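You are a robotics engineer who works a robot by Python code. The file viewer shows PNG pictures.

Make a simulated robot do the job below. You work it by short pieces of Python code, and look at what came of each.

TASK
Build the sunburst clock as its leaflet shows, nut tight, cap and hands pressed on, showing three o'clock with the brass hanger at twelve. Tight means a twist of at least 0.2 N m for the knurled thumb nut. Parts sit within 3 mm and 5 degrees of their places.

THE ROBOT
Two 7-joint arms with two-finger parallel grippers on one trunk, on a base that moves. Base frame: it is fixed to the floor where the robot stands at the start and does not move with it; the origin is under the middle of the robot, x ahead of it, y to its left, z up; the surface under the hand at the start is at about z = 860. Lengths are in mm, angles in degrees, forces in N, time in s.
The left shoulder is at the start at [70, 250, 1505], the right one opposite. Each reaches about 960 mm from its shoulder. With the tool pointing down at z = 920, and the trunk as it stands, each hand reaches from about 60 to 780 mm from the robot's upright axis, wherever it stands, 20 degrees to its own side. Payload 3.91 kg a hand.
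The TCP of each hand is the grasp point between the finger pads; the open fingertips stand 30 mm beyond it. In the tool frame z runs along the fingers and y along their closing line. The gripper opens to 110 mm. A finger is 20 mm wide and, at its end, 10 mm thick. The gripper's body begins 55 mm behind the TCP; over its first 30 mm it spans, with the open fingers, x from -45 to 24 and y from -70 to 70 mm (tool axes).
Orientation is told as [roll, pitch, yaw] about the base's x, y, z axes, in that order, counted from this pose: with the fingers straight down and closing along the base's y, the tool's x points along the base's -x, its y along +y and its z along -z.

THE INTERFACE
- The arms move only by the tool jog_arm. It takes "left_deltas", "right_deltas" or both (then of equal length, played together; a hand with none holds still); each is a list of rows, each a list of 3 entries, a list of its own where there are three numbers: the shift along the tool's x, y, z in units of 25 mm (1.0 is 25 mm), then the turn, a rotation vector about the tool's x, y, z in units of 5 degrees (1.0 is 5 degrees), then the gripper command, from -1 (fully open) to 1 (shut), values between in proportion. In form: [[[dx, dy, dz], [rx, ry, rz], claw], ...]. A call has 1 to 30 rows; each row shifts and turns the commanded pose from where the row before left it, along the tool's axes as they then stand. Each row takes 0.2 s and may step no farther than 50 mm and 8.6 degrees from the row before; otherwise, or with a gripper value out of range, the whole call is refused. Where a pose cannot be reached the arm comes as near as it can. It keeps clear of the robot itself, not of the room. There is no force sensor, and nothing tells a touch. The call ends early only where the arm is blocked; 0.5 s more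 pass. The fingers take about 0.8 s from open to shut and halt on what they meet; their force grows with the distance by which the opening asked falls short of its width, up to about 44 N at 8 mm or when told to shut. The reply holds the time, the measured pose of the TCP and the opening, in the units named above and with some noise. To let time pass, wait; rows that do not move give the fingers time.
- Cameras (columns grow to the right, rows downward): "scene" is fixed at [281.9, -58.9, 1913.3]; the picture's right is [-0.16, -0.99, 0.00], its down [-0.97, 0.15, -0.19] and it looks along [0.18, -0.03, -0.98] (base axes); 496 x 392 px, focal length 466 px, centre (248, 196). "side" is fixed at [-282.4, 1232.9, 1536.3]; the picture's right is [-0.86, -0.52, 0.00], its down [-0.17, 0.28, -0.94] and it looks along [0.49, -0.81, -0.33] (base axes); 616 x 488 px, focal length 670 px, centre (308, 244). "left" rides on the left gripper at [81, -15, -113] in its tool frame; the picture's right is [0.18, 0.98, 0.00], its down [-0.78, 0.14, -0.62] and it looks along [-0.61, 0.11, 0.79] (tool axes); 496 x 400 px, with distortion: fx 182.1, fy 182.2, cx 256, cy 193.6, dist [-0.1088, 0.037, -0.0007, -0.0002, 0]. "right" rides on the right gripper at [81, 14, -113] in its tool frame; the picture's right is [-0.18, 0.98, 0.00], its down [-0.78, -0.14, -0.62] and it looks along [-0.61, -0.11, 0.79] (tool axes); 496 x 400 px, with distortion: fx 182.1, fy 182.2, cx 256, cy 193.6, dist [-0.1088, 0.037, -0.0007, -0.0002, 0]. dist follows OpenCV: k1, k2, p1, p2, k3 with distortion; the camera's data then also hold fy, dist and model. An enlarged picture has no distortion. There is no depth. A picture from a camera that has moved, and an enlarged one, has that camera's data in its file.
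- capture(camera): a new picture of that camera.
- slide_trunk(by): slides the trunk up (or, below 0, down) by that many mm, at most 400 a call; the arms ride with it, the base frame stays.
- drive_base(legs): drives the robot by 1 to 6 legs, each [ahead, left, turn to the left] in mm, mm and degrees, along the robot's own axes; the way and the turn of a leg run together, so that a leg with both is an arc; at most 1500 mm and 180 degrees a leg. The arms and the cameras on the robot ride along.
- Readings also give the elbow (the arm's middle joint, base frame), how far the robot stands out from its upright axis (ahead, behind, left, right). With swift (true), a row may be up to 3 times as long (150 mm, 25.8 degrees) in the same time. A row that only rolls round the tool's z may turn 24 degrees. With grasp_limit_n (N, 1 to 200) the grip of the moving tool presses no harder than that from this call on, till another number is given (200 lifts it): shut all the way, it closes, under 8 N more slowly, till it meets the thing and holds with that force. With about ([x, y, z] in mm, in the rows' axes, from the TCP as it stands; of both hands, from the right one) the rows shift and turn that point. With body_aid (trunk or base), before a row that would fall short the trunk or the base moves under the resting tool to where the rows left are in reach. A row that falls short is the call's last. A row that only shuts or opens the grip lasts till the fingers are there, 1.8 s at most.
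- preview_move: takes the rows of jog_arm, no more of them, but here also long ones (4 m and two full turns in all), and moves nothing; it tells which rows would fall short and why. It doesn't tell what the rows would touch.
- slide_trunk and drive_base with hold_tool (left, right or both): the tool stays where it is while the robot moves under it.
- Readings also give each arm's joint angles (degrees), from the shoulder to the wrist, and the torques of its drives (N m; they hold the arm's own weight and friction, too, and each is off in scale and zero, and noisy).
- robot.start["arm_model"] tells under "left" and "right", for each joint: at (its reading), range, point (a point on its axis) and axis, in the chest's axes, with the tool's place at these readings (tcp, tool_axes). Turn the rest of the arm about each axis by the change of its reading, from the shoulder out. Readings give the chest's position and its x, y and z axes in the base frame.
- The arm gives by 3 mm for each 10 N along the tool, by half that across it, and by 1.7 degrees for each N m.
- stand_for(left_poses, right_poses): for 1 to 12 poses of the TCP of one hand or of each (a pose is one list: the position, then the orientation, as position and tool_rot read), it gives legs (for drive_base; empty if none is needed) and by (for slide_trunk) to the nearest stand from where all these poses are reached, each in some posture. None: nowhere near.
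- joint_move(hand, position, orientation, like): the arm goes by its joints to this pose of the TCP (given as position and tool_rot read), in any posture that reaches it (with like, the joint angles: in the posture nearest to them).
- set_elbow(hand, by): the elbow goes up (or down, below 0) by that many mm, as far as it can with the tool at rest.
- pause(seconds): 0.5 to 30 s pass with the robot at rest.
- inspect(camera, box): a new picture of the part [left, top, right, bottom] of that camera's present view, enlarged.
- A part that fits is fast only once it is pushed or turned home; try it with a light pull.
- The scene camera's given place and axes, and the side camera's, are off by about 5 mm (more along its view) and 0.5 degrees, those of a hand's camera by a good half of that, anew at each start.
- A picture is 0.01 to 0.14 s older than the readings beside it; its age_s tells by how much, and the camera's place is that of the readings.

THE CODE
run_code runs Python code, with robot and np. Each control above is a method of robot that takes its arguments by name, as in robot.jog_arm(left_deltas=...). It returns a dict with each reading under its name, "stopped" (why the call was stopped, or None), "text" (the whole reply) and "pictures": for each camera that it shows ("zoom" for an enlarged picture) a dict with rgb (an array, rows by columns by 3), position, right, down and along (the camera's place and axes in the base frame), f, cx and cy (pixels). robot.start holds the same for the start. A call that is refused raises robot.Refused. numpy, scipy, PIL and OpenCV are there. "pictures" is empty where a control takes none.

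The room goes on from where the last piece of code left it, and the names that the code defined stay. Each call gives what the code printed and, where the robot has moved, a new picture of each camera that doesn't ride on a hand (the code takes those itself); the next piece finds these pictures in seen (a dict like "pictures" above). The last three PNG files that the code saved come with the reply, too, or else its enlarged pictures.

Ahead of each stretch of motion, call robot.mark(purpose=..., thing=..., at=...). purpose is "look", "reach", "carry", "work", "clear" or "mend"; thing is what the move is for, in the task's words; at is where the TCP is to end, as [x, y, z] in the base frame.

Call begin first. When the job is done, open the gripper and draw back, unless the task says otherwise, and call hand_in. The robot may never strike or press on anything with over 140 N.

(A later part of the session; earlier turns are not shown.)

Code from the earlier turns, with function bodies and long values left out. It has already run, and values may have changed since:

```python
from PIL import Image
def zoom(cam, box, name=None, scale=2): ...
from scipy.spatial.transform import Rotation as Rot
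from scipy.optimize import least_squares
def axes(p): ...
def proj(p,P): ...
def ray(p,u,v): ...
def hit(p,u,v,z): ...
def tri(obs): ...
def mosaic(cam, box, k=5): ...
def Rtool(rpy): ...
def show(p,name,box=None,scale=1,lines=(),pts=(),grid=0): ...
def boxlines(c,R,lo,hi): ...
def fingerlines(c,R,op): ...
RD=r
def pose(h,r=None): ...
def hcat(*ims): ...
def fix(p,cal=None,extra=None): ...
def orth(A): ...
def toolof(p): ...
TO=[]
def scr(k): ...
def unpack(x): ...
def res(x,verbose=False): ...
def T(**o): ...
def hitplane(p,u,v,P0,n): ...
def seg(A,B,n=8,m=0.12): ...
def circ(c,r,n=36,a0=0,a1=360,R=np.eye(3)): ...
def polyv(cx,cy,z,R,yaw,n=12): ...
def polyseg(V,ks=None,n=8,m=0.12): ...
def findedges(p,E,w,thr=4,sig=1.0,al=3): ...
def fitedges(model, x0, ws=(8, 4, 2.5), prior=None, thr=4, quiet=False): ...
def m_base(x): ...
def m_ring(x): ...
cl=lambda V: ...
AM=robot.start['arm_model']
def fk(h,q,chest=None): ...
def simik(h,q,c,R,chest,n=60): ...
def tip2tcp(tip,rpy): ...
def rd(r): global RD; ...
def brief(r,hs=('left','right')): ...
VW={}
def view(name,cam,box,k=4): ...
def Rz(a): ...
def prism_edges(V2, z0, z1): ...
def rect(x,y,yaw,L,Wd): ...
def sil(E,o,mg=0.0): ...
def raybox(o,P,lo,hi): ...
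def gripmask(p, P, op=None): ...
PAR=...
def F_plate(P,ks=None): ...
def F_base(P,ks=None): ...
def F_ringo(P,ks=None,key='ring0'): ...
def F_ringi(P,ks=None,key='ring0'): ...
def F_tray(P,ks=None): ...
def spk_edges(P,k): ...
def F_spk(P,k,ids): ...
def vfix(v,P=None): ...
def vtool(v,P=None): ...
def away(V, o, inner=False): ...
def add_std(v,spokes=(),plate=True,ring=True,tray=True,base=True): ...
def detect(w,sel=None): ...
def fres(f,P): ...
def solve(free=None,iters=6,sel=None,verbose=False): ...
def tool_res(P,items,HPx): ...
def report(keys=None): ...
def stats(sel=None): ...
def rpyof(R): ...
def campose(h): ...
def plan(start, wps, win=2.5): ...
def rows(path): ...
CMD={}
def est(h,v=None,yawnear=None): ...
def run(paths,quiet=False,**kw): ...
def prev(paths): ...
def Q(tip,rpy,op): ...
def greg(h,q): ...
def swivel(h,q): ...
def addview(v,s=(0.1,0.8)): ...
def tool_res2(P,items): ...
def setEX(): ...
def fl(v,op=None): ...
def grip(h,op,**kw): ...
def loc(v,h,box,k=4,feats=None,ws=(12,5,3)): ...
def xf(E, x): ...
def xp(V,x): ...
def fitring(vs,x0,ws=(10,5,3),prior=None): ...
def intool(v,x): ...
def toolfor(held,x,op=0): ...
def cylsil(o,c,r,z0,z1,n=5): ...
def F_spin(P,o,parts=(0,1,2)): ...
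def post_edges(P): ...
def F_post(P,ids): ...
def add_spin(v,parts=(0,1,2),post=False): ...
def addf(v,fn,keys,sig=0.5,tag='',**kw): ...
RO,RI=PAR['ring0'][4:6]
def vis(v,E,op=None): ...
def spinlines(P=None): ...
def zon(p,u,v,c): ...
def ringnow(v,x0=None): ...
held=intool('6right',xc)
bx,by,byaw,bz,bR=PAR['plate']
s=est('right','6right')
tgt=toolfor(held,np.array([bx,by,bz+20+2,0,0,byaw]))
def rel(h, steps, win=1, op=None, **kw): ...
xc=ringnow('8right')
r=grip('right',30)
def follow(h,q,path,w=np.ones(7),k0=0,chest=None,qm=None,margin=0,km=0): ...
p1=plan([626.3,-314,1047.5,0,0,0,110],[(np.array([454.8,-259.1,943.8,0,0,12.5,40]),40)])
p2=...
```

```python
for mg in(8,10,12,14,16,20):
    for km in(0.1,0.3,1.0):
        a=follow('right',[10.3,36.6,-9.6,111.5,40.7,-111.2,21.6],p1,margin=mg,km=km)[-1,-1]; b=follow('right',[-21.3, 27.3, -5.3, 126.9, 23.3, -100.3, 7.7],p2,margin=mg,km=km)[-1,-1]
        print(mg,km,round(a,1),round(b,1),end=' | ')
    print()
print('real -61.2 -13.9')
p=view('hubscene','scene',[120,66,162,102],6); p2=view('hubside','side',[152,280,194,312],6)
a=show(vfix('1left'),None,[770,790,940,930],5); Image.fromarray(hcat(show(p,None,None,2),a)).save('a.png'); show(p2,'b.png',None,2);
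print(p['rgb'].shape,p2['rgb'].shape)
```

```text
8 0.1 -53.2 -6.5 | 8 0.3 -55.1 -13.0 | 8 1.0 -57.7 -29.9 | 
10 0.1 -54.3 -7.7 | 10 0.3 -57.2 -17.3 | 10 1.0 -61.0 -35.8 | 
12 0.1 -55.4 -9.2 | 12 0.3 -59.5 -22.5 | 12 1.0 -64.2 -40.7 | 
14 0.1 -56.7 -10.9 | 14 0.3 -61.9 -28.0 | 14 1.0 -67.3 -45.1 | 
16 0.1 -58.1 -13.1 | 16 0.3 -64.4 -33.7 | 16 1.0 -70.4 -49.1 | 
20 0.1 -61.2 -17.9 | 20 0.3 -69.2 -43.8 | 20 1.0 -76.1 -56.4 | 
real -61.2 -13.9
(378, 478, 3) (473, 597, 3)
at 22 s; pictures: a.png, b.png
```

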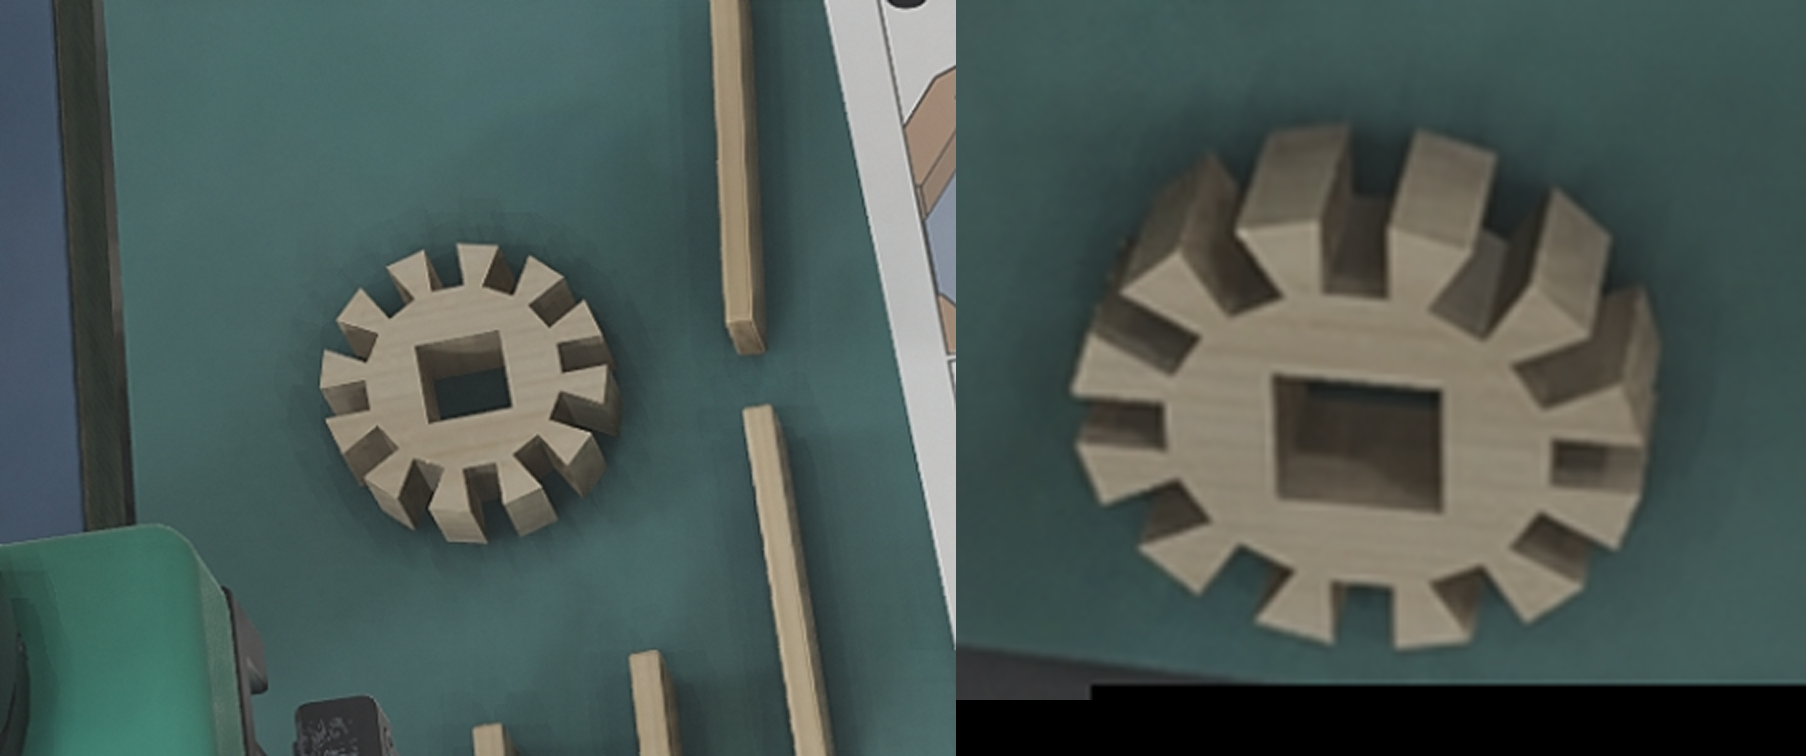

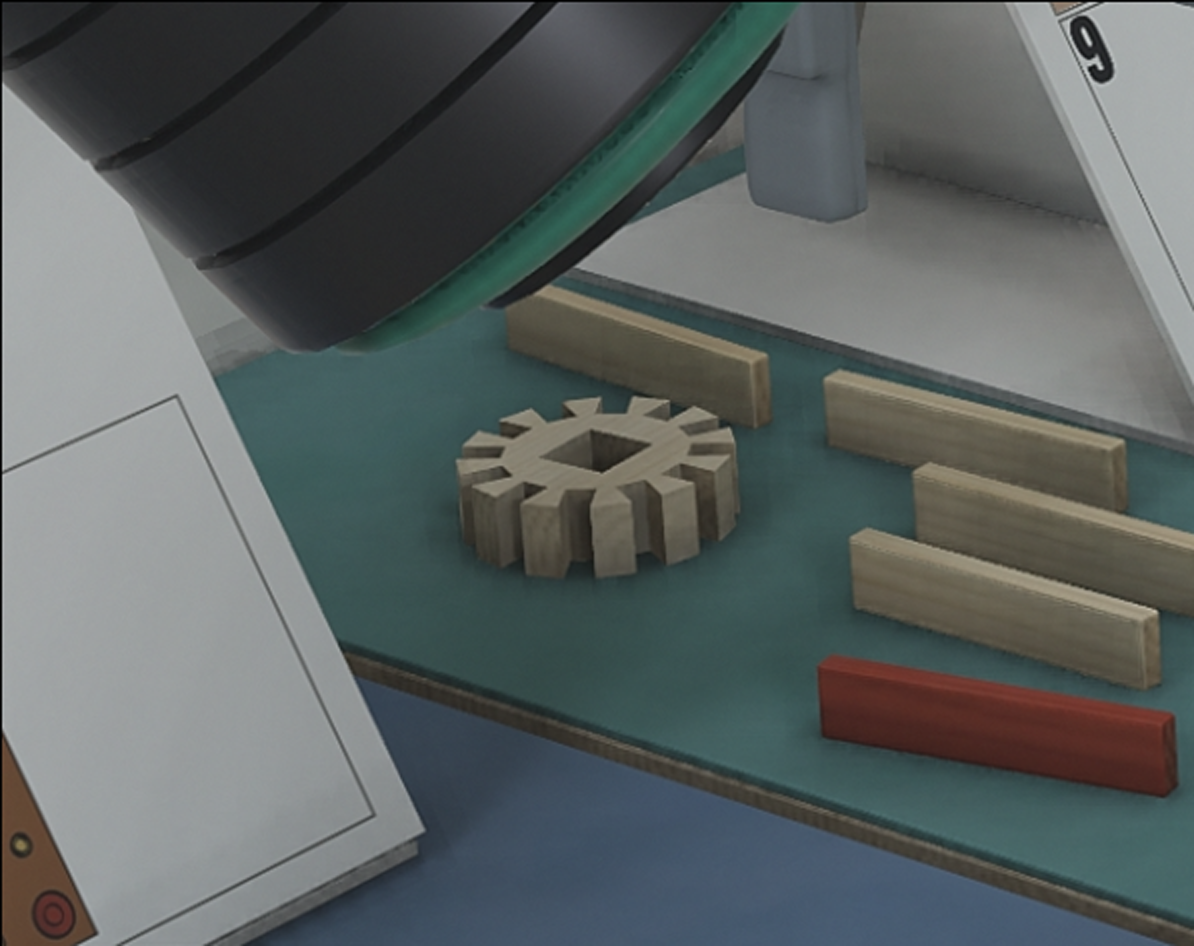

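```python
def hub_samples(d,n=3,parts='tsbq'):
    Ra,sw,rb,sq=d; out=[]
    for k in range(12):
        R=Rz(30*k); xo=(Ra-sw/2*np.sin(np.radians(15)))/np.cos(np.radians(15))
        A=np.array([xo,sw/2,0]); B=Rz(30)@np.array([xo,-sw/2,0])
        if 't' in parts: out.append(seg(R@A,R@B,n,0.25))
        if 's' in parts:
            for s_ in(1,-1): out.append(seg(R@[rb,s_*sw/2,0],R@[xo,s_*sw/2,0],n,0.25))
        if 'b' in parts: out.append(seg(R@[rb,-sw/2,0],R@[rb,sw/2,0],2,0.35))
    if 'q' in parts: out.append(polyseg(np.c_[rect(0,0,0,sq,sq),np.zeros(4)],n=6,m=0.15))
    return np.vstack(out)
def hub_lines(x,d):
    Ra,sw,rb,sq=d; xo=(Ra-sw/2*np.sin(np.radians(15)))/np.cos(np.radians(15))
    V=np.vstack([np.array([[xo,-sw/2,0],[rb,-sw/2,0],[rb,sw/2,0],[xo,sw/2,0]])@Rz(30*k).T for k in range(12)])
    return [cl(xp(V,x)),cl(xp(np.c_[rect(0,0,0,sq,sq),np.zeros(4)],x))]
ps=vfix('hubscene')
cs=[hit(ps,u/2,v/2,875) for u,v in[(415,347),(499,331),(511,406),(428,423)]]; cc=np.mean(cs,0); print(cc,[np.linalg.norm(cs[i]-cs[i-1]) for i in range(4)],np.degrees(np.arctan2(*(cs[0]+cs[1]-cs[2]-cs[3])[1::-1])))
print([np.linalg.norm((hit(ps,u/2,v/2,875)-cc)[:2]) for u,v in[(458,243),(499,245),(465,285),(490,287)]])
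pics=[ps,vfix('1left'),vfix('hubside')]
xh=fitedges(lambda x:[(p,xf(hub_samples(x[4:]),np.r_[x[:3],0,0,x[3]])) for p in pics],[*cc,3,28.5,6.2,20,16.8],(4,3,2)); print(xh)
X=np.r_[xh[:3],0,0,xh[3]]; HD=xh[4:].copy(); HUB0=X.copy()
a=show(pics[0],None,[130,100,340,290],3.5,hub_lines(X,HD)); b=show(pics[1],None,[770,790,940,930],4.5,hub_lines(X,HD)); Image.fromarray(hcat(a,b)).save('a.png')
def fol(h,path):
    o=follow(h,RD[h+'_joint angles'],path,margin=19,km=0.1); print(h,'elbow y',o[:,8].round(0),'\n  end q',o[-1,:7].round(0),'swivel',o[-1,10].round(0),'q min',o[:,:7].min(0).round(0),'max',o[:,:7].max(0).round(0)); return o
s=CMD['right'].copy(); up=s.copy(); up[2]+=38; up[1]-=4
pw=plan(s,[(up,22),(Q([376,-393,900],[0,0,0],38),42)]); o=fol('right',pw)
```

```text
[788.55 113.92 875.  ] [np.float64(16.1679867055743), np.float64(16.585658286949478), np.float64(15.93645454958232), np.float64(16.384908089279055)] 2.447070543756519
[np.float64(28.116770521416818), np.float64(28.225821675359843), np.float64(19.201441317364814), np.float64(19.29695007614627)]
n [156, 156, 155] of [156, 156, 156] mad px 0.13
[788.82 114.02 874.4    3.08  27.78   6.38  18.92  16.49]
right elbow y [-289. -291. -303. -331. -368. -403. -435. -464. -489. -510. -524. -530. -531.] 
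  end q [-48.  57.   5. 123.  43. -67.  27.] swivel -96.0 q min [ -48.   16.  -43.  116.   10. -107.   27.] max [ -2.  57.   5. 130.  43. -67.  35.]
at 22 s; pictures: a.png
```

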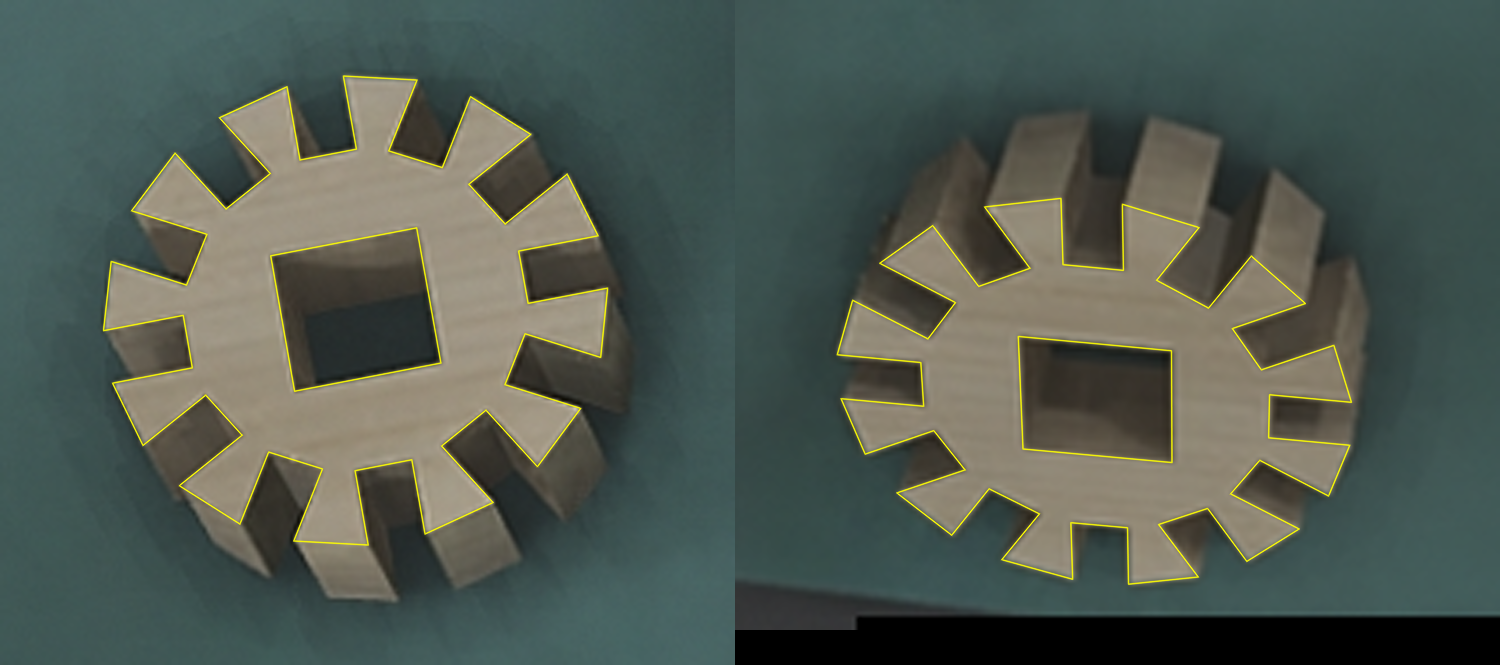

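```python
for yw in(-90,-60,-30,40):
    pw=plan(s,[(up,22),(Q([376,-393,900],[0,0,yw],38),42)]); print(yw,end=' '); o=fol('right',pw)
def iksw(h,x,sw,q0=None,chest=None):
    # joints for TCP pose x with the elbow swung out by sw degrees
    q=np.array(RD[h+'_joint angles'] if q0 is None else q0,float); R=Rtool(x[3:6]); sg=-1 if h=='right' else 1
    c0,_,_,_=fk(h,RD[h+'_joint angles']); off=c0-np.array(RD[h+'_position'])
    def f(q):
        c,Rr,P,A=fk(h,q,chest); return np.r_[c-off-x[:3],200*Rot.from_matrix(Rr@R.T).as_rotvec(),2*(swivel(h,q)-sg*sw)]
    so=least_squares(f,q); return so.x,fk(h,so.x,chest)[2][3]
for nm,tip in[('washer',[376,-393,868]),('cap',[417,-402,868]),('mh',[488,-408,868]),('hh',[553,-350,868]),('nut',[587,-395,868]),('R4',[607,-250,864])]:
    for sw in(20,40,55):
        q,el=iksw('right',Q(tip,[0,0,0],0),sw,[-21,27,-6,126,23,-99,8]); print(nm,sw,q.round(0),el.round(0))
def jpath(h,q0,q1,n=10):
    c0,_,_,_=fk(h,RD[h+'_joint angles']); off=c0-np.array(RD[h+'_position'])
    for t in np.linspace(0,1,n+1):
        c,R,P,A=fk(h,np.array(q0)+(np.array(q1)-q0)*t); print((c-off+30*R[:,2]).round(0),rpyof(R).round(0),P[3].round(0))
q1,el=iksw('right',Q([376,-393,905],[0,0,0],0),35,[-21,27,-6,126,23,-99,8]); q0,_=iksw('right',up,14); print(q0,q1); jpath('right',q0,q1)
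```

```text
-90 right elbow y [-289. -291. -296. -307. -321. -334. -345. -355. -361. -365. -366. -364. -359. -353. -347. -340. -337. -335.] 
  end q [-37.  19.  23. 123.  29. -92.  83.] swivel -50.0 q min [ -37.   16.  -43.  116.   10. -108.   34.] max [ -2.  26.  23. 130.  29. -92.  83.]
-60 right elbow y [-289. -291. -299. -317. -340. -361. -379. -393. -401. -405. -405. -403. -400. -400.] 
  end q [-41.  30.  18. 123.  34. -86.  63.] swivel -63.0 q min [ -41.   16.  -43.  116.   10. -108.   34.] max [ -2.  32.  18. 130.  34. -86.  63.]
-30 right elbow y [-289. -291. -302. -325. -357. -386. -412. -433. -449. -461. -466. -468. -468.] 
  end q [-45.  43.  12. 123.  39. -78.  44.] swivel -79.0 q min [ -45.   16.  -43.  116.   10. -108.   34.] max [ -2.  43.  12. 130.  39. -78.  46.]
40 right elbow y [-289. -291. -306. -338. -381. -423. -462. -497. -528. -554. -574. -584. -587.] 
  end q [-44.  80. -13. 123.  43. -50.   8.] swivel -123.0 q min [ -44.   16.  -43.  116.   10. -107.    8.] max [ -2.  80. -13. 130.  43. -50.  34.]
washer 20 [-24.  -3.  37. 118.  12. -97. -34.] [  67. -185. 1062.]
washer 40 [-32.  11.  26. 118.  22. -92. -17.] [  20. -280. 1095.]
washer 55 [-37.  23.  19. 118.  29. -86.  -5.] [   6. -354. 1132.]
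cap 20 [-20.   2.  33. 115.  13. -98. -29.] [  92. -221. 1054.]
cap 40 [-28.  17.  22. 115.  24. -93. -12.] [  53. -316. 1089.]
cap 55 [-32.  28.  15. 115.  32. -87.  -1.] [  45. -388. 1127.]
mh 20 [-13.   9.  26. 107.  14. -99. -22.] [ 144. -269. 1048.]
mh 40 [-19.  24.  15. 107.  27. -93.  -6.] [ 117. -361. 1084.]
mh 55 [-21.  35.   7. 107.  35. -87.   5.] [ 116. -428. 1124.]
hh 20 [ -7.  13.  12. 104.  15. -99.  -9.] [ 186. -291. 1047.]
hh 40 [ -9.  28.  -0. 104.  28. -93.   7.] [ 180. -384. 1084.]
hh 55 [ -7.  40. -11. 104.  37. -87.  17.] [ 193. -447. 1125.]
nut 20 [ -1.  16.  15.  96.  16. -99. -13.] [ 225. -307. 1051.]
nut 40 [ -4.  30.   2.  96.  30. -93.   1.] [ 213. -393. 1087.]
nut 55 [ -3.  40.  -9.  96.  39. -86.  11.] [ 219. -451. 1128.]
R4 20 [  0.  15.  -5. 100.  15. -99.   8.] [ 237. -295. 1048.]
R4 40 [  4.  29. -20. 100.  29. -93.  22.] [ 257. -383. 1084.]
R4 55 [ 10.  39. -34. 100.  38. -86.  32.] [ 286. -437. 1125.]
[  -1.84   15.06  -41.42  120.92   10.5  -109.43   33.5 ] [-30.72   8.41  29.99 123.51  21.66 -98.86 -19.59]
[469. -32. 927.] [-0.  0. 13.] [ 217. -286. 1045.]
[478. -54. 925.] [ 2.  0. 11.] [ 198. -283. 1045.]
[485. -81. 921.] [ 3.  1. 10.] [ 180. -281. 1045.]
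[ 487. -112.  917.] [5. 1. 9.] [ 161. -278. 1047.]
[ 486. -146.  912.] [6. 1. 7.] [ 142. -276. 1049.]
[ 480. -183.  907.] [6. 0. 6.] [ 123. -274. 1053.]
[ 469. -222.  902.] [6. 0. 5.] [ 104. -272. 1057.]
[ 454. -264.  899.] [ 5. -0.  3.] [  85. -270. 1063.]
[ 433. -307.  898.] [ 4. -0.  2.] [  66. -268. 1070.]
[ 407. -350.  900.] [ 2. -0.  1.] [  47. -265. 1078.]
[ 376. -393.  905.] [-0.  0. -0.] [  28. -263. 1087.]
at 22 s; pictures: none, as the robot has not moved
```

```python
def tips(path): return np.array([p[:3]+30*Rtool(p[3:6])[:,2] for p in path])
def mark(purpose,thing,x): robot.mark(purpose=purpose,thing=thing,at=[round(float(v),1) for v in x[:3]])
s=CMD['right'].copy(); up=s.copy(); up[2]+=42
tw=Q([376,-393,897],[0,0,-60],38)
pw=plan(s,[(up,20),(tw,42)],win=2); print(tips(pw).round(0)[:6]); o=fol('right',pw)
mark('reach','washer',tw-[0,0,30,0,0,0,0])
r=run({'right':pw}); print(swivel('right',r['right_joint angles']))
p=view('9right','right',[110,0,420,225],4); Image.fromarray(p['rgb']).save('a.png')
p=view('9scene','scene',[122,160,240,280],6); p2=view('9side','side',[245,275,360,352],6); Image.fromarray(hcat(p['rgb'],p2['rgb'])).save('b.png')
```

```text
[[469. -28. 889.]
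 [469. -28. 894.]
 [469. -28. 908.]
 [467. -35. 924.]
 [461. -60. 928.]
 [452. -96. 925.]]
right elbow y [-288. -289. -293. -310. -334. -356. -376. -391. -401. -406. -407. -405. -402. -401.] 
  end q [-41.  30.  17. 122.  34. -85.  63.] swivel -64.0 q min [ -41.   15.  -43.  116.   10. -109.   34.] max [ -2.  32.  17. 130.  34. -85.  63.]
14 rows
t 25.4 stopped None chest [147.2, 54.6, 1434.2] out [531.0, 290.0, 520.0, 502.0]
  right [377.6, -394.5, 922.6] [0.3, 0.2, -59.6] op 38.5 q [-38.1, 24.1, 20.3, 121.8, 31.4, -88.7, 56.5] el [5.1, -364.6, 1136.9] tq [-3.58, 5.34, 4.87, 4.89, -0.04, -0.06, 0.07]
-55.61472002688819
at 25 s; pictures: scene, side, a.png, b.png
```

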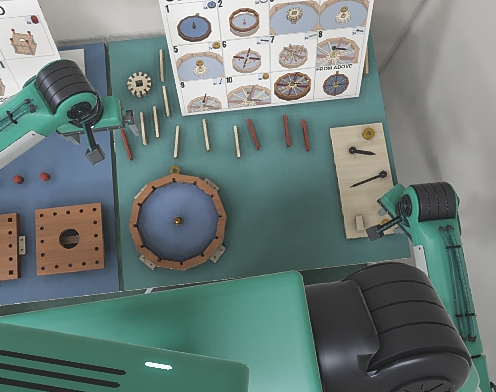

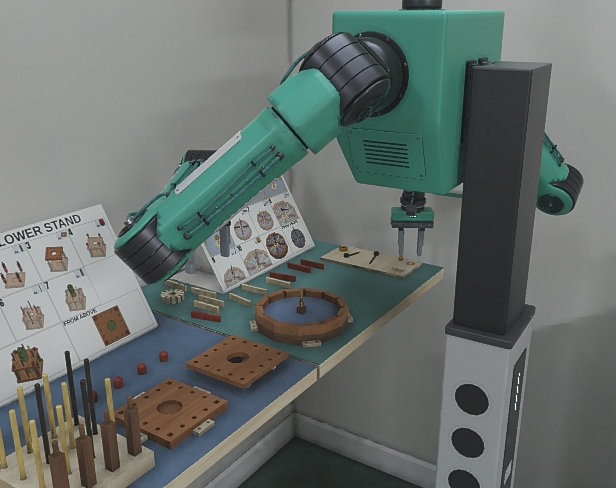

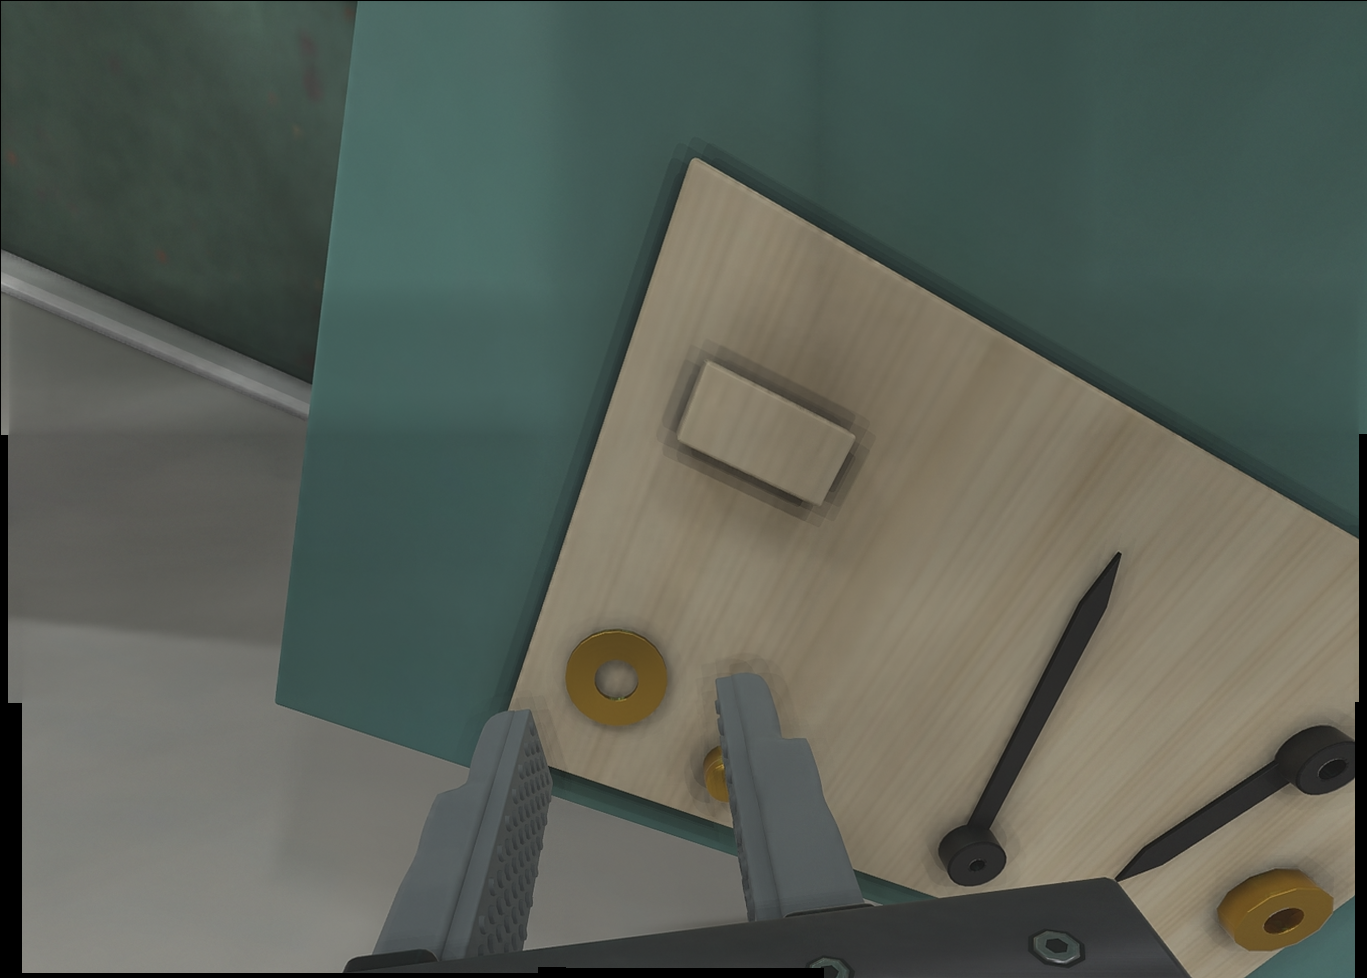

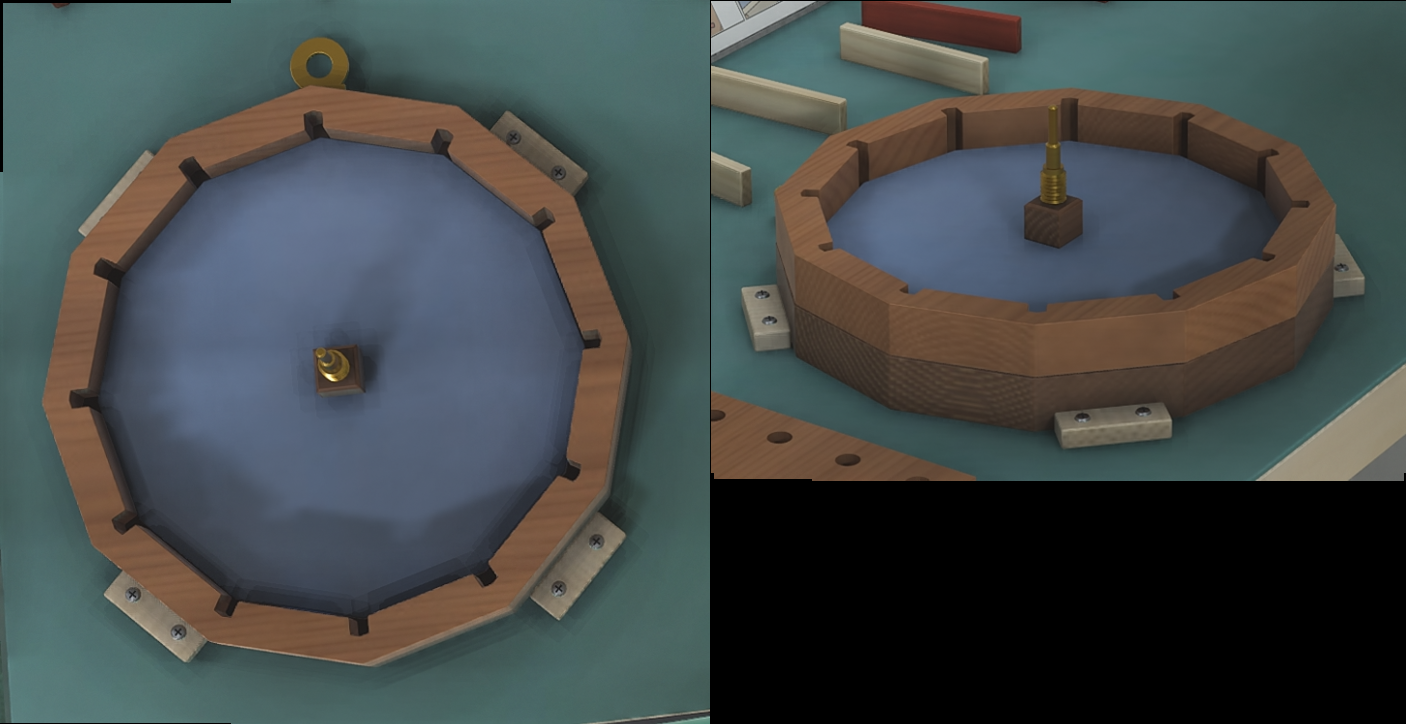

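```python
xs=fitring(['9scene','9side'],np.array([bx,by,901.5,0,0,byaw]),(5,3)); print('ring seated',xs)
PAR['ring']=np.r_[xs[0],xs[1],xs[5],xs[2],RO,RI]
for v in('9scene','9side'):
    o=vfix(v)['position']
    ks=away(polyv(*PAR['ring'][[0,1,3,4,2]]),o); addf(v,lambda P,ks=ks:F_ringo(P,ks,'ring'),['ring'],tag='ringo')
    ks=away(polyv(*PAR['ring'][[0,1,3,5,2]]),o,True); addf(v,lambda P,ks=ks:F_ringi(P,ks,'ring'),['ring'],tag='ringi')
addview('9right'); add_std('9right',plate=False,ring=False)
# round tray parts: top circles
PAR['washer']=np.array([375.5,-393,868.3,13,5.3])
def F_wash(P,which,a0=0,a1=360,n=24): w=P['washer']; return circ(w[:3],w[3+which],n,a0,a1)
def bearing(v,c): d=vfix(v)['position'][:2]-np.array(c[:2]); return np.degrees(np.arctan2(d[1],d[0]))
def add_wash(v):
    b=bearing(v,PAR['washer'])
    addf(v,lambda P:F_wash(P,0,b+80,b+280),['washer'],tag='wo'); addf(v,lambda P:F_wash(P,1,b-80,b+80,10),['washer'],tag='wi')
for w in(25,10,4): detect(w,lambda f:f['v']=='9right'); solve(['d9right'],4)
for v in('9right','0right','0scene','0side'): add_wash(v)
for w in(8,4): detect(w,lambda f:f['tag'] in('wo','wi')); solve(['d9right','washer'],4)
detect(3,lambda f:f['v'][0]=='9' or f['tag'] in('wo','wi')); solve(iters=4); report(['plate','ring','tray','washer','calright','d9right','zt']); stats(lambda f:f['v'][0]=='9' or f['tag'] in('wo','wi'))
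print(est('right','9right'),CMD['right'])
# clearance model
LF=[(np.array([698.3,25.3,865.]),np.array([682.6,-392.7,865.])),(np.array([712.,246.,865.]),np.array([729.,670.,865.]))]
def leafdist(P):
    d=[]
    for A,B in LF:
        u=(B-A)/np.linalg.norm(B-A); b=np.array([-u[1],u[0],0]); b*=np.sign(b[0]); v=b*np.cos(np.radians(60.5))+np.array([0,0,np.sin(np.radians(60.5))]); n=np.cross(u,v); n*=np.sign(n[2])
        q=np.c_[(P-A)@u,(P-A)@v,(P-A)@n]; lo=np.array([0,-5,-5]); hi=np.array([np.linalg.norm(B-A),303,0])
        d.append(np.linalg.norm(np.maximum(np.maximum(lo-q,q-hi),0),axis=1))
    return np.min(d,0)
def walldist(P): return np.minimum(P[:,1]+600+(P[:,0]-897)*0.042,897+(P[:,1]+600)*0.04-P[:,0])
def gridbox(lo,hi,st=6): return np.array(np.meshgrid(*[np.linspace(a,b,max(2,int((b-a)/st)+1)) for a,b in zip(lo,hi)])).reshape(3,-1).T
def clear(h,x,el=None):
    R=Rtool(x[3:6]); c=x[:3]; o=x[6]/2; sy=-1 if h=='left' else 1
    parts={'fing':(np.vstack([gridbox([-10,-o-10,0],[10,o+10,30]),gridbox([-11,-o-17,-55],[11,o+17,0])]),0),'body':(gridbox([-45,-max(63,o+16),-105],[24,max(63,o+16),-55]),0),
      'flange':(gridbox([0,0,-150],[0,0,-105]),42),'cam':(gridbox([45,14.5*sy,-128],[92,14.5*sy,-125]),30),'wrist':(np.array([[0,0,-190.]]),72)}
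    out={}
    for k,(Pp,rr) in parts.items():
        Pw=Pp@R.T+c; out[k]=min(leafdist(Pw).min(),walldist(Pw).min())-rr
    if el is not None:
        w=c-190*R[:,2]; Pw=w+(el-w)*np.linspace(0.1,1,20)[:,None]; out['arm']=min(leafdist(Pw).min(),walldist(Pw).min())-62
    return out
def chk(h,path):
    o=fol(h,path); cs=[clear(h,x,e[7:10]) for x,e in zip(path[1:],o)]; print('  clear',{k:round(min(c[k] for c in cs)) for k in cs[0]},'lowest tip',tips(path)[:,2].min().round(1)); return o
sL=est('left','1left'); hy=HUB0[5]-15
th=Q([*HUB0[:2],HUB0[2]+22],[0,0,hy],70); tg=Q([*HUB0[:2],HUB0[2]-11],[0,0,hy],66)
pl=plan(sL,[(th,36),(tg,14)],win=2); o=chk('left',pl); print(tips(pl).round(0))
```

```text
n [96, 96] of [96, 96] mad px 0.12
ring seated [448.37  62.5  901.21  -0.02   0.    -2.04]
plate [448.63  62.86  -2.2  885.25  89.09]  sd [0.35 0.34 0.07 0.53 0.1 ]
ring [448.29  62.81  -2.05 901.06 105.58  89.83]  sd [0.35 0.34 0.09 0.52 0.12 0.11]
tray [ 483.82 -366.16   -2.14  866.16  258.92  123.31]  sd [0.36 0.37 0.05 0.54 0.3  0.17]
washer [ 375.29 -393.24  867.77   12.41    5.31]  sd [0.37 0.41 0.54 0.04 0.04]
calright [ 0.2   0.24 -0.16  3.44  0.9   5.04]  sd [0.04 0.05 0.05 0.12 0.27 0.39]
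d9right [-0.01  0.02 -0.05  0.86  1.11 -0.38]  sd [0.09 0.1  0.05 0.36 0.4  0.3 ]
zt [859.]  sd [0.54]
0scene [('wo', 24, 0.07), ('wi', 10, 0.07)]
0side [('wo', 24, 0.12), ('wi', 10, 0.09)]
0right [('wo', 24, 0.16), ('wi', 10, 0.27)]
9right [('tray', 13, 0.02), ('wo', 24, 0.07), ('wi', 10, 0.03)]
9scene [('ringo', 64, 0.12), ('ringi', 32, 0.15)]
9side [('ringo', 48, 0.09), ('ringi', 48, 0.11)]
[ 378.5  -392.45  922.79    0.38    0.24  -59.57   38.  ] [ 376. -393.  927.    0.    0.  -60.   38.]
left elbow y [493. 481. 462. 441. 417. 389. 368. 359. 355. 353.] 
  end q [ 49.  10. -70.  56.  50. -77.  32.] swivel 60.0 q min [ 42.  10. -70.  56.  50. -98.  32.] max [ 50.  31. -65. 108.  51. -77.  64.]
  clear {'fing': 42, 'body': 26, 'flange': 50, 'cam': 64, 'wrist': 25, 'arm': 62} lowest tip 863.4
[[ 623.  168. 1004.]
 [ 631.  166.  999.]
 [ 652.  158.  985.]
 [ 682.  149.  966.]
 [ 711.  139.  947.]
 [ 740.  130.  928.]
 [ 769.  121.  909.]
 [ 786.  115.  892.]
 [ 789.  114.  878.]
 [ 789.  114.  867.]
 [ 789.  114.  863.]]
at 25 s; pictures: none, as the robot has not moved
```

```python
CMD['right']=est('right','9right'); CMD['right'][3:5]=[0.35,0.2]
CMD['left']=sL.copy()
def go(h,wps,win=2,check=True,**kw):
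    p=plan(CMD[h],wps,win)
    if check: chk(h,p)
    return run({h:p},**kw)
def sync(h,e,gp=0.6,gr=0.3):
    d=e-CMD[h]; print('  tracking error',d[:6]); CMD[h][:3]+=gp*d[:3]; CMD[h][3:6]+=gr*d[3:6]
mark('reach','hub',tg)
t1=th.copy(); t1[2]+=14
r=go('left',[(t1,36),(th,16)])
p=view('10left','left',[130,0,400,225],4); Image.fromarray(p['rgb']).save('a.png')
```

```text
left elbow y [494. 483. 466. 446. 425. 400. 378. 368. 367.] 
  end q [ 50.  11. -69.  62.  51. -81.  34.] swivel 60.0 q min [ 42.  11. -69.  62.  51. -98.  34.] max [ 51.  31. -65. 108.  51. -81.  65.]
  clear {'fing': 40, 'body': 25, 'flange': 50, 'cam': 73, 'wrist': 32, 'arm': 70} lowest tip 896.4
9 rows
t 28.4 stopped None chest [148.0, 52.9, 1434.9] out [698.0, 290.0, 396.0, 502.0]
  left [788.1, 114.6, 926.9] [0.2, 0.2, -12.1] op 69.4 q [49.5, 11.4, -67.5, 62.5, 49.2, -82.1, 33.9] el [523.0, 363.2, 1184.0] tq [19.7, -0.43, 4.88, 4.69, -0.06, -0.12, 0.14]
at 28 s; pictures: scene, side, a.png
```

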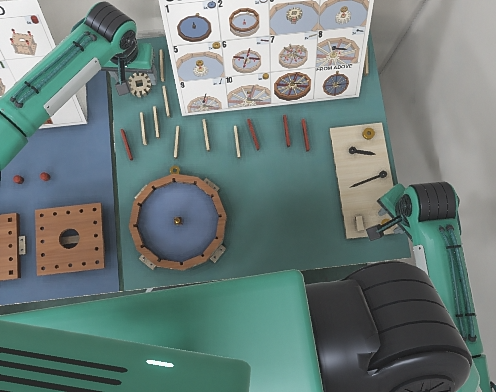

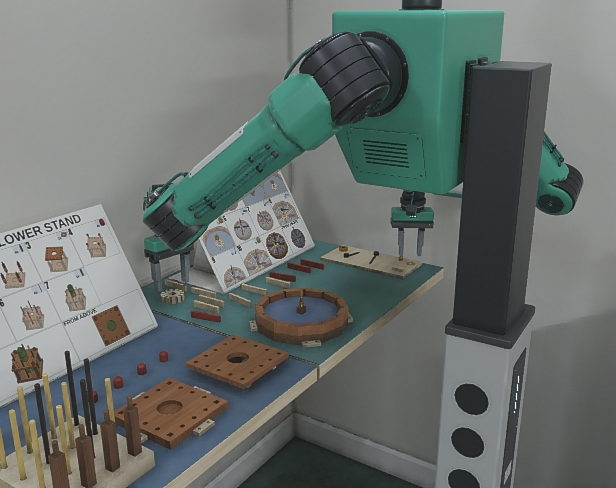

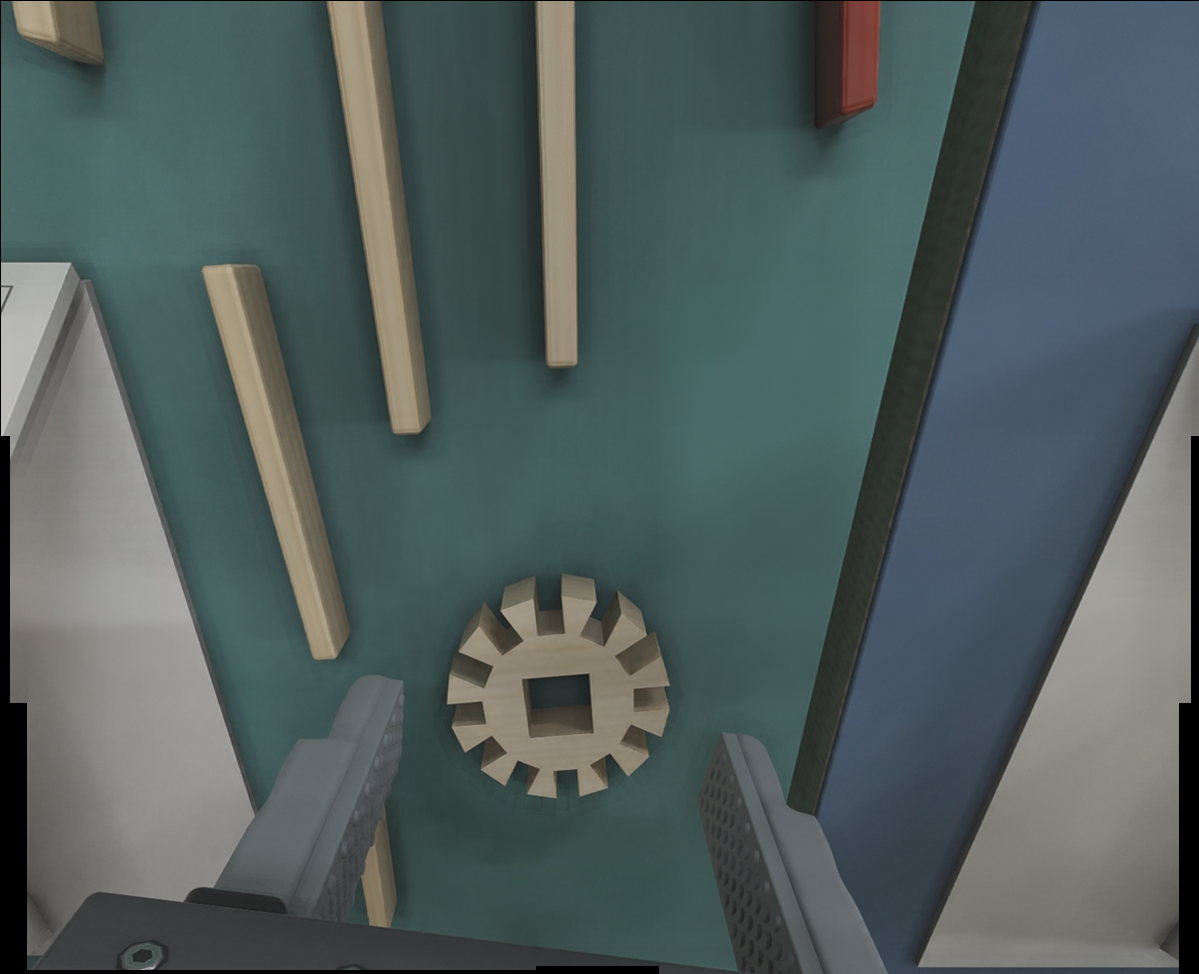

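```python
PAR['hub0']=np.r_[HUB0[:3],HUB0[5]]; PAR['hd']=HD.copy()
def F_hub(P,key,parts='tsbq'): x=P[key]; return xf(hub_samples(P['hd'],parts=parts),np.r_[x[:3],0,0,x[3]])
v='10left'; addview(v); add_std(v,['L1','L2','L3','R1'],plate=False,ring=False,tray=False)
for w in(12,5): detect(w,lambda f:f['v']==v); solve(['d'+v],4)
for u in(v,'hubscene','1left','hubside'): addf(u,lambda P:F_hub(P,'hub0'),['hub0','hd'],sig=0.8,tag='hub')
for k,uv in[((1,-1),(404,681)),((1,1),(724,733)),((-1,1),(698,801))]: TO.append((VW[v],'left',('p',k),uv,2))
setEX()
for w in(4,2.5): detect(w,lambda f:f['v']==v or f['tag']=='hub'); solve(iters=3)
report(['hub0','hd','spk','zt','calleft','d'+v,'L3','L4']); stats(lambda f:f['v']==v or f['tag']=='hub')
e=est('left',v); print(e,CMD['left'])
x=PAR['hub0']; show(vfix(v),'a.png',[300,550,820,900],2,hub_lines(np.r_[x[:3],0,0,x[3]],PAR['hd'])+fl(v));
```

```text
hub0 [789.39 114.3  874.06   3.05]  sd [0.49 0.4  0.52 0.07]
hd [27.81  6.4  18.94 16.55]  sd [0.04 0.04 0.04 0.07]
spk [74.62  5.57 15.1 ]  sd [0.09 0.03 0.06]
zt [858.87]  sd [0.52]
calleft [-0.03 -0.31  0.07  1.25 -1.41 -1.21]  sd [0.06 0.06 0.05 0.14 0.29 0.39]
d10left [ 0.03 -0.01 -0.01  0.24  0.55  0.12]  sd [0.08 0.08 0.06 0.41 0.4  0.29]
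L3 [737.18  57.66   1.42]  sd [0.44 0.35 0.13]
L4 [830.09  57.01  -4.29]  sd [0.53 0.4  0.2 ]
1left [('hub', 123, 0.08)]
hubscene [('hub', 156, 0.08)]
hubside [('hub', 156, 0.09)]
10left [('L1', 12, 0.34), ('L2', 17, 0.36), ('L3', 24, 0.21), ('R1', 6, 1.11), ('hub', 156, 0.07)]
[786.84 114.39 926.41   0.3    0.13 -12.13  70.  ] [788.82 114.02 926.4    0.     0.   -11.92  70.  ]
at 28 s; pictures: a.png
```

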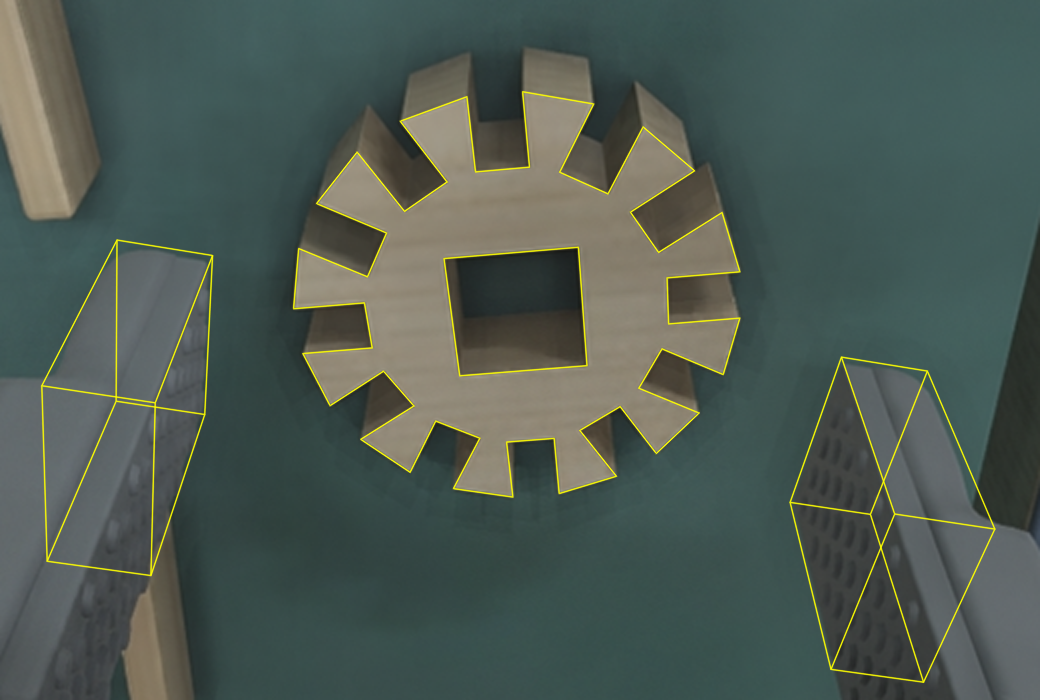

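```python
def fine(h,e,wps,win=1.2,rot=1.0,**kw):
    # waypoints are where the hand is really to be; e is where it really is
    off=CMD[h]-e; off[6]=0; off[3:6]*=rot
    return run({h:plan(CMD[h],[(np.array(w[0])+off,)+tuple(w[1:]) for w in wps],win)},**kw)
sync('left',e,0.4,0.6)
x=PAR['hub0']; hy=x[3]-15
r=fine('left',e,[(Q([x[0],x[1],x[2]+6],[0.15,0.1,hy],68),16),(Q([x[0],x[1],x[2]-11],[0.15,0.1,hy],66),12)])
r=grip('left',0); brief(r,['left'])
v='11left'; p=view(v,'left',[130,0,400,225],4); Image.fromarray(p['rgb']).save('a.png')
addview(v); add_std(v,['L1','L2','L3'],plate=False,ring=False,tray=False)
for w in(12,5,3): detect(w,lambda f:f['v']==v); solve(['d'+v],4)
e=est('left',v); print(e,CMD['left'])
def fithub(vs,x0,ws=(10,5,2.5),lev=0.3):
    sets=[]
    for u in vs:
        E=hub_samples(PAR['hd']); E=E[vis(u,xf(E,x0))]; sets.append((vfix(u),E))
    return fitedges(lambda x:[(p,xf(E,x)) for p,E in sets],x0,ws,prior=lambda x:(x[3:5]-x0[3:5])/lev*0.3)
xh1=fithub([v],np.r_[x[:3],0,0,x[3]]); print(xh1); held=intool(v,xh1); print(held[0],rpyof(held[1].T))
```

```text
tracking error [-1.98  0.37  0.01  0.3   0.13 -0.21]
4 rows
t 29.7 stopped None chest [148.0, 52.9, 1434.6] out [700.0, 290.0, 383.0, 502.0]
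  left [790.4, 115.5, 894.3] [0.0, -0.1, -11.4] op 66.4 q [48.7, 9.6, -68.7, 56.6, 49.1, -77.5, 32.3] el [517.7, 354.2, 1175.3] tq [19.95, -1.23, 4.3, 4.25, -0.17, 0.06, 0.16]
t 30.7 stopped None chest [148.1, 52.8, 1434.5] out [701.0, 290.0, 382.0, 502.0]
  left [789.6, 115.2, 894.4] [-0.3, 0.1, -11.5] op 54.3 q [48.7, 9.5, -68.5, 56.4, 49.4, -77.4, 32.0] el [517.7, 354.2, 1175.3] tq [19.9, -0.97, 4.36, 4.81, -0.07, -0.09, 0.13]
[789.99 114.35 892.68  -0.32   0.05 -11.54   0.  ] [790.61 113.99 893.06   0.03   0.05 -11.87   0.  ]
n [149] of [150] mad px 0.09
[789.37 114.45 874.04  -0.42   0.19   3.08]
[ 0.6   0.08 18.64] [  0.13  -0.03 -14.62]
at 31 s; pictures: scene, side, a.png
```

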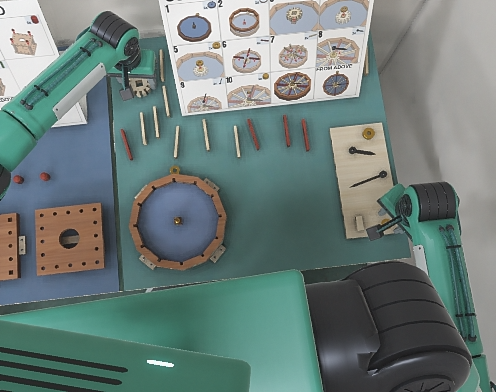

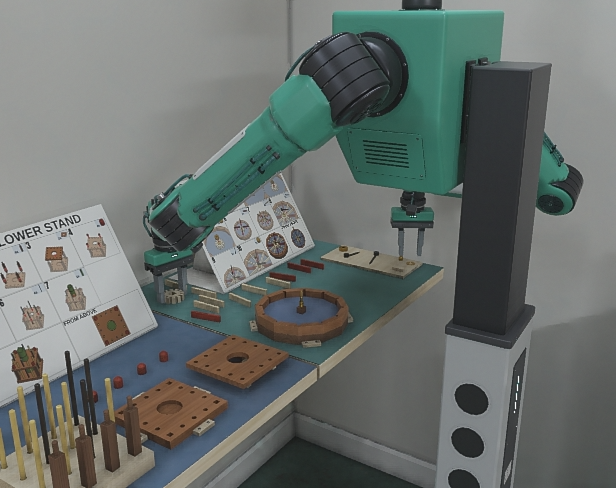

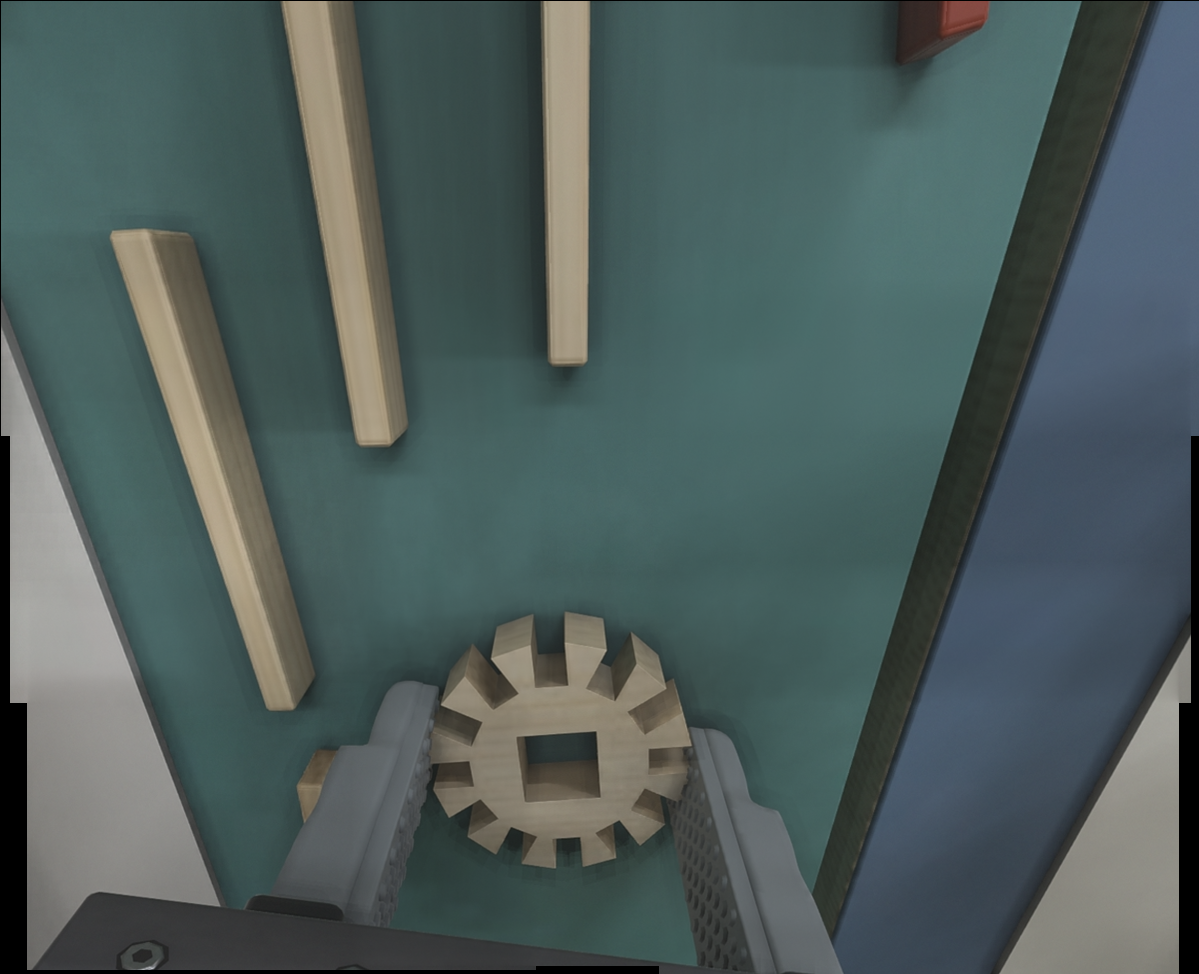

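```python
def C(): return PAR['plate']
bx,by,byaw,bz,bR=C()
tgt=toolfor(held,np.array([bx,by,bz+15+30,0,0,byaw])); tgt[3:5]=[0.1,0.05]
s=CMD['left'].copy(); up=s.copy(); up[2]+=30; over=tgt.copy(); over[2]+=42; o2=over.copy(); o2[2]-=12
mark('carry','hub',tgt-[0,0,30,0,0,0,0])
pl=plan(s,[(up,20),(over,40),(o2,14),(tgt,14)],win=2); print((tips(pl)-[bx,by,bz+4]).round(0)); chk('left',pl)
r=run({'left':pl})
v='12left'; p=view(v,'left',[60,0,440,225],4); Image.fromarray(p['rgb']).save('a.png')
```

```text
[[342.  51. -26.]
 [342.  51. -22.]
 [340.  51.  -9.]
 [324.  48.   5.]
 [291.  43.  14.]
 [254.  38.  21.]
 [217.  32.  29.]
 [180.  27.  36.]
 [143.  21.  43.]
 [105.  16.  51.]
 [ 68.  10.  58.]
 [ 32.   4.  65.]
 [  7.   1.  66.]
 [  1.  -0.  56.]
 [  1.  -0.  43.]
 [  1.  -0.  33.]
 [  1.  -0.  30.]]
left elbow y [353. 359. 373. 391. 406. 417. 426. 431. 434. 434. 432. 429. 430. 431. 432. 432.] 
  end q [ 33.  22. -85. 116.  35. -96.  71.] swivel 50.0 q min [  33.   10.  -85.   57.   35. -101.   32.] max [ 49.  22. -68. 119.  50. -78.  72.]
  clear {'fing': 64, 'body': 12, 'flange': 49, 'cam': 65, 'wrist': 25, 'arm': 62} lowest tip 863.1
16 rows
t 34.3 stopped None chest [147.5, 53.2, 1434.8] out [352.0, 290.0, 441.0, 502.0]
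  left [449.2, 63.0, 949.2] [0.0, -0.1, -16.3] op 54.3 q [30.2, 21.1, -81.6, 115.4, 33.0, -97.7, 69.3] el [407.7, 429.7, 1105.8] tq [10.38, 0.02, 3.88, 6.08, -0.03, 0.03, 0.06]
at 34 s; pictures: scene, side, a.png
```

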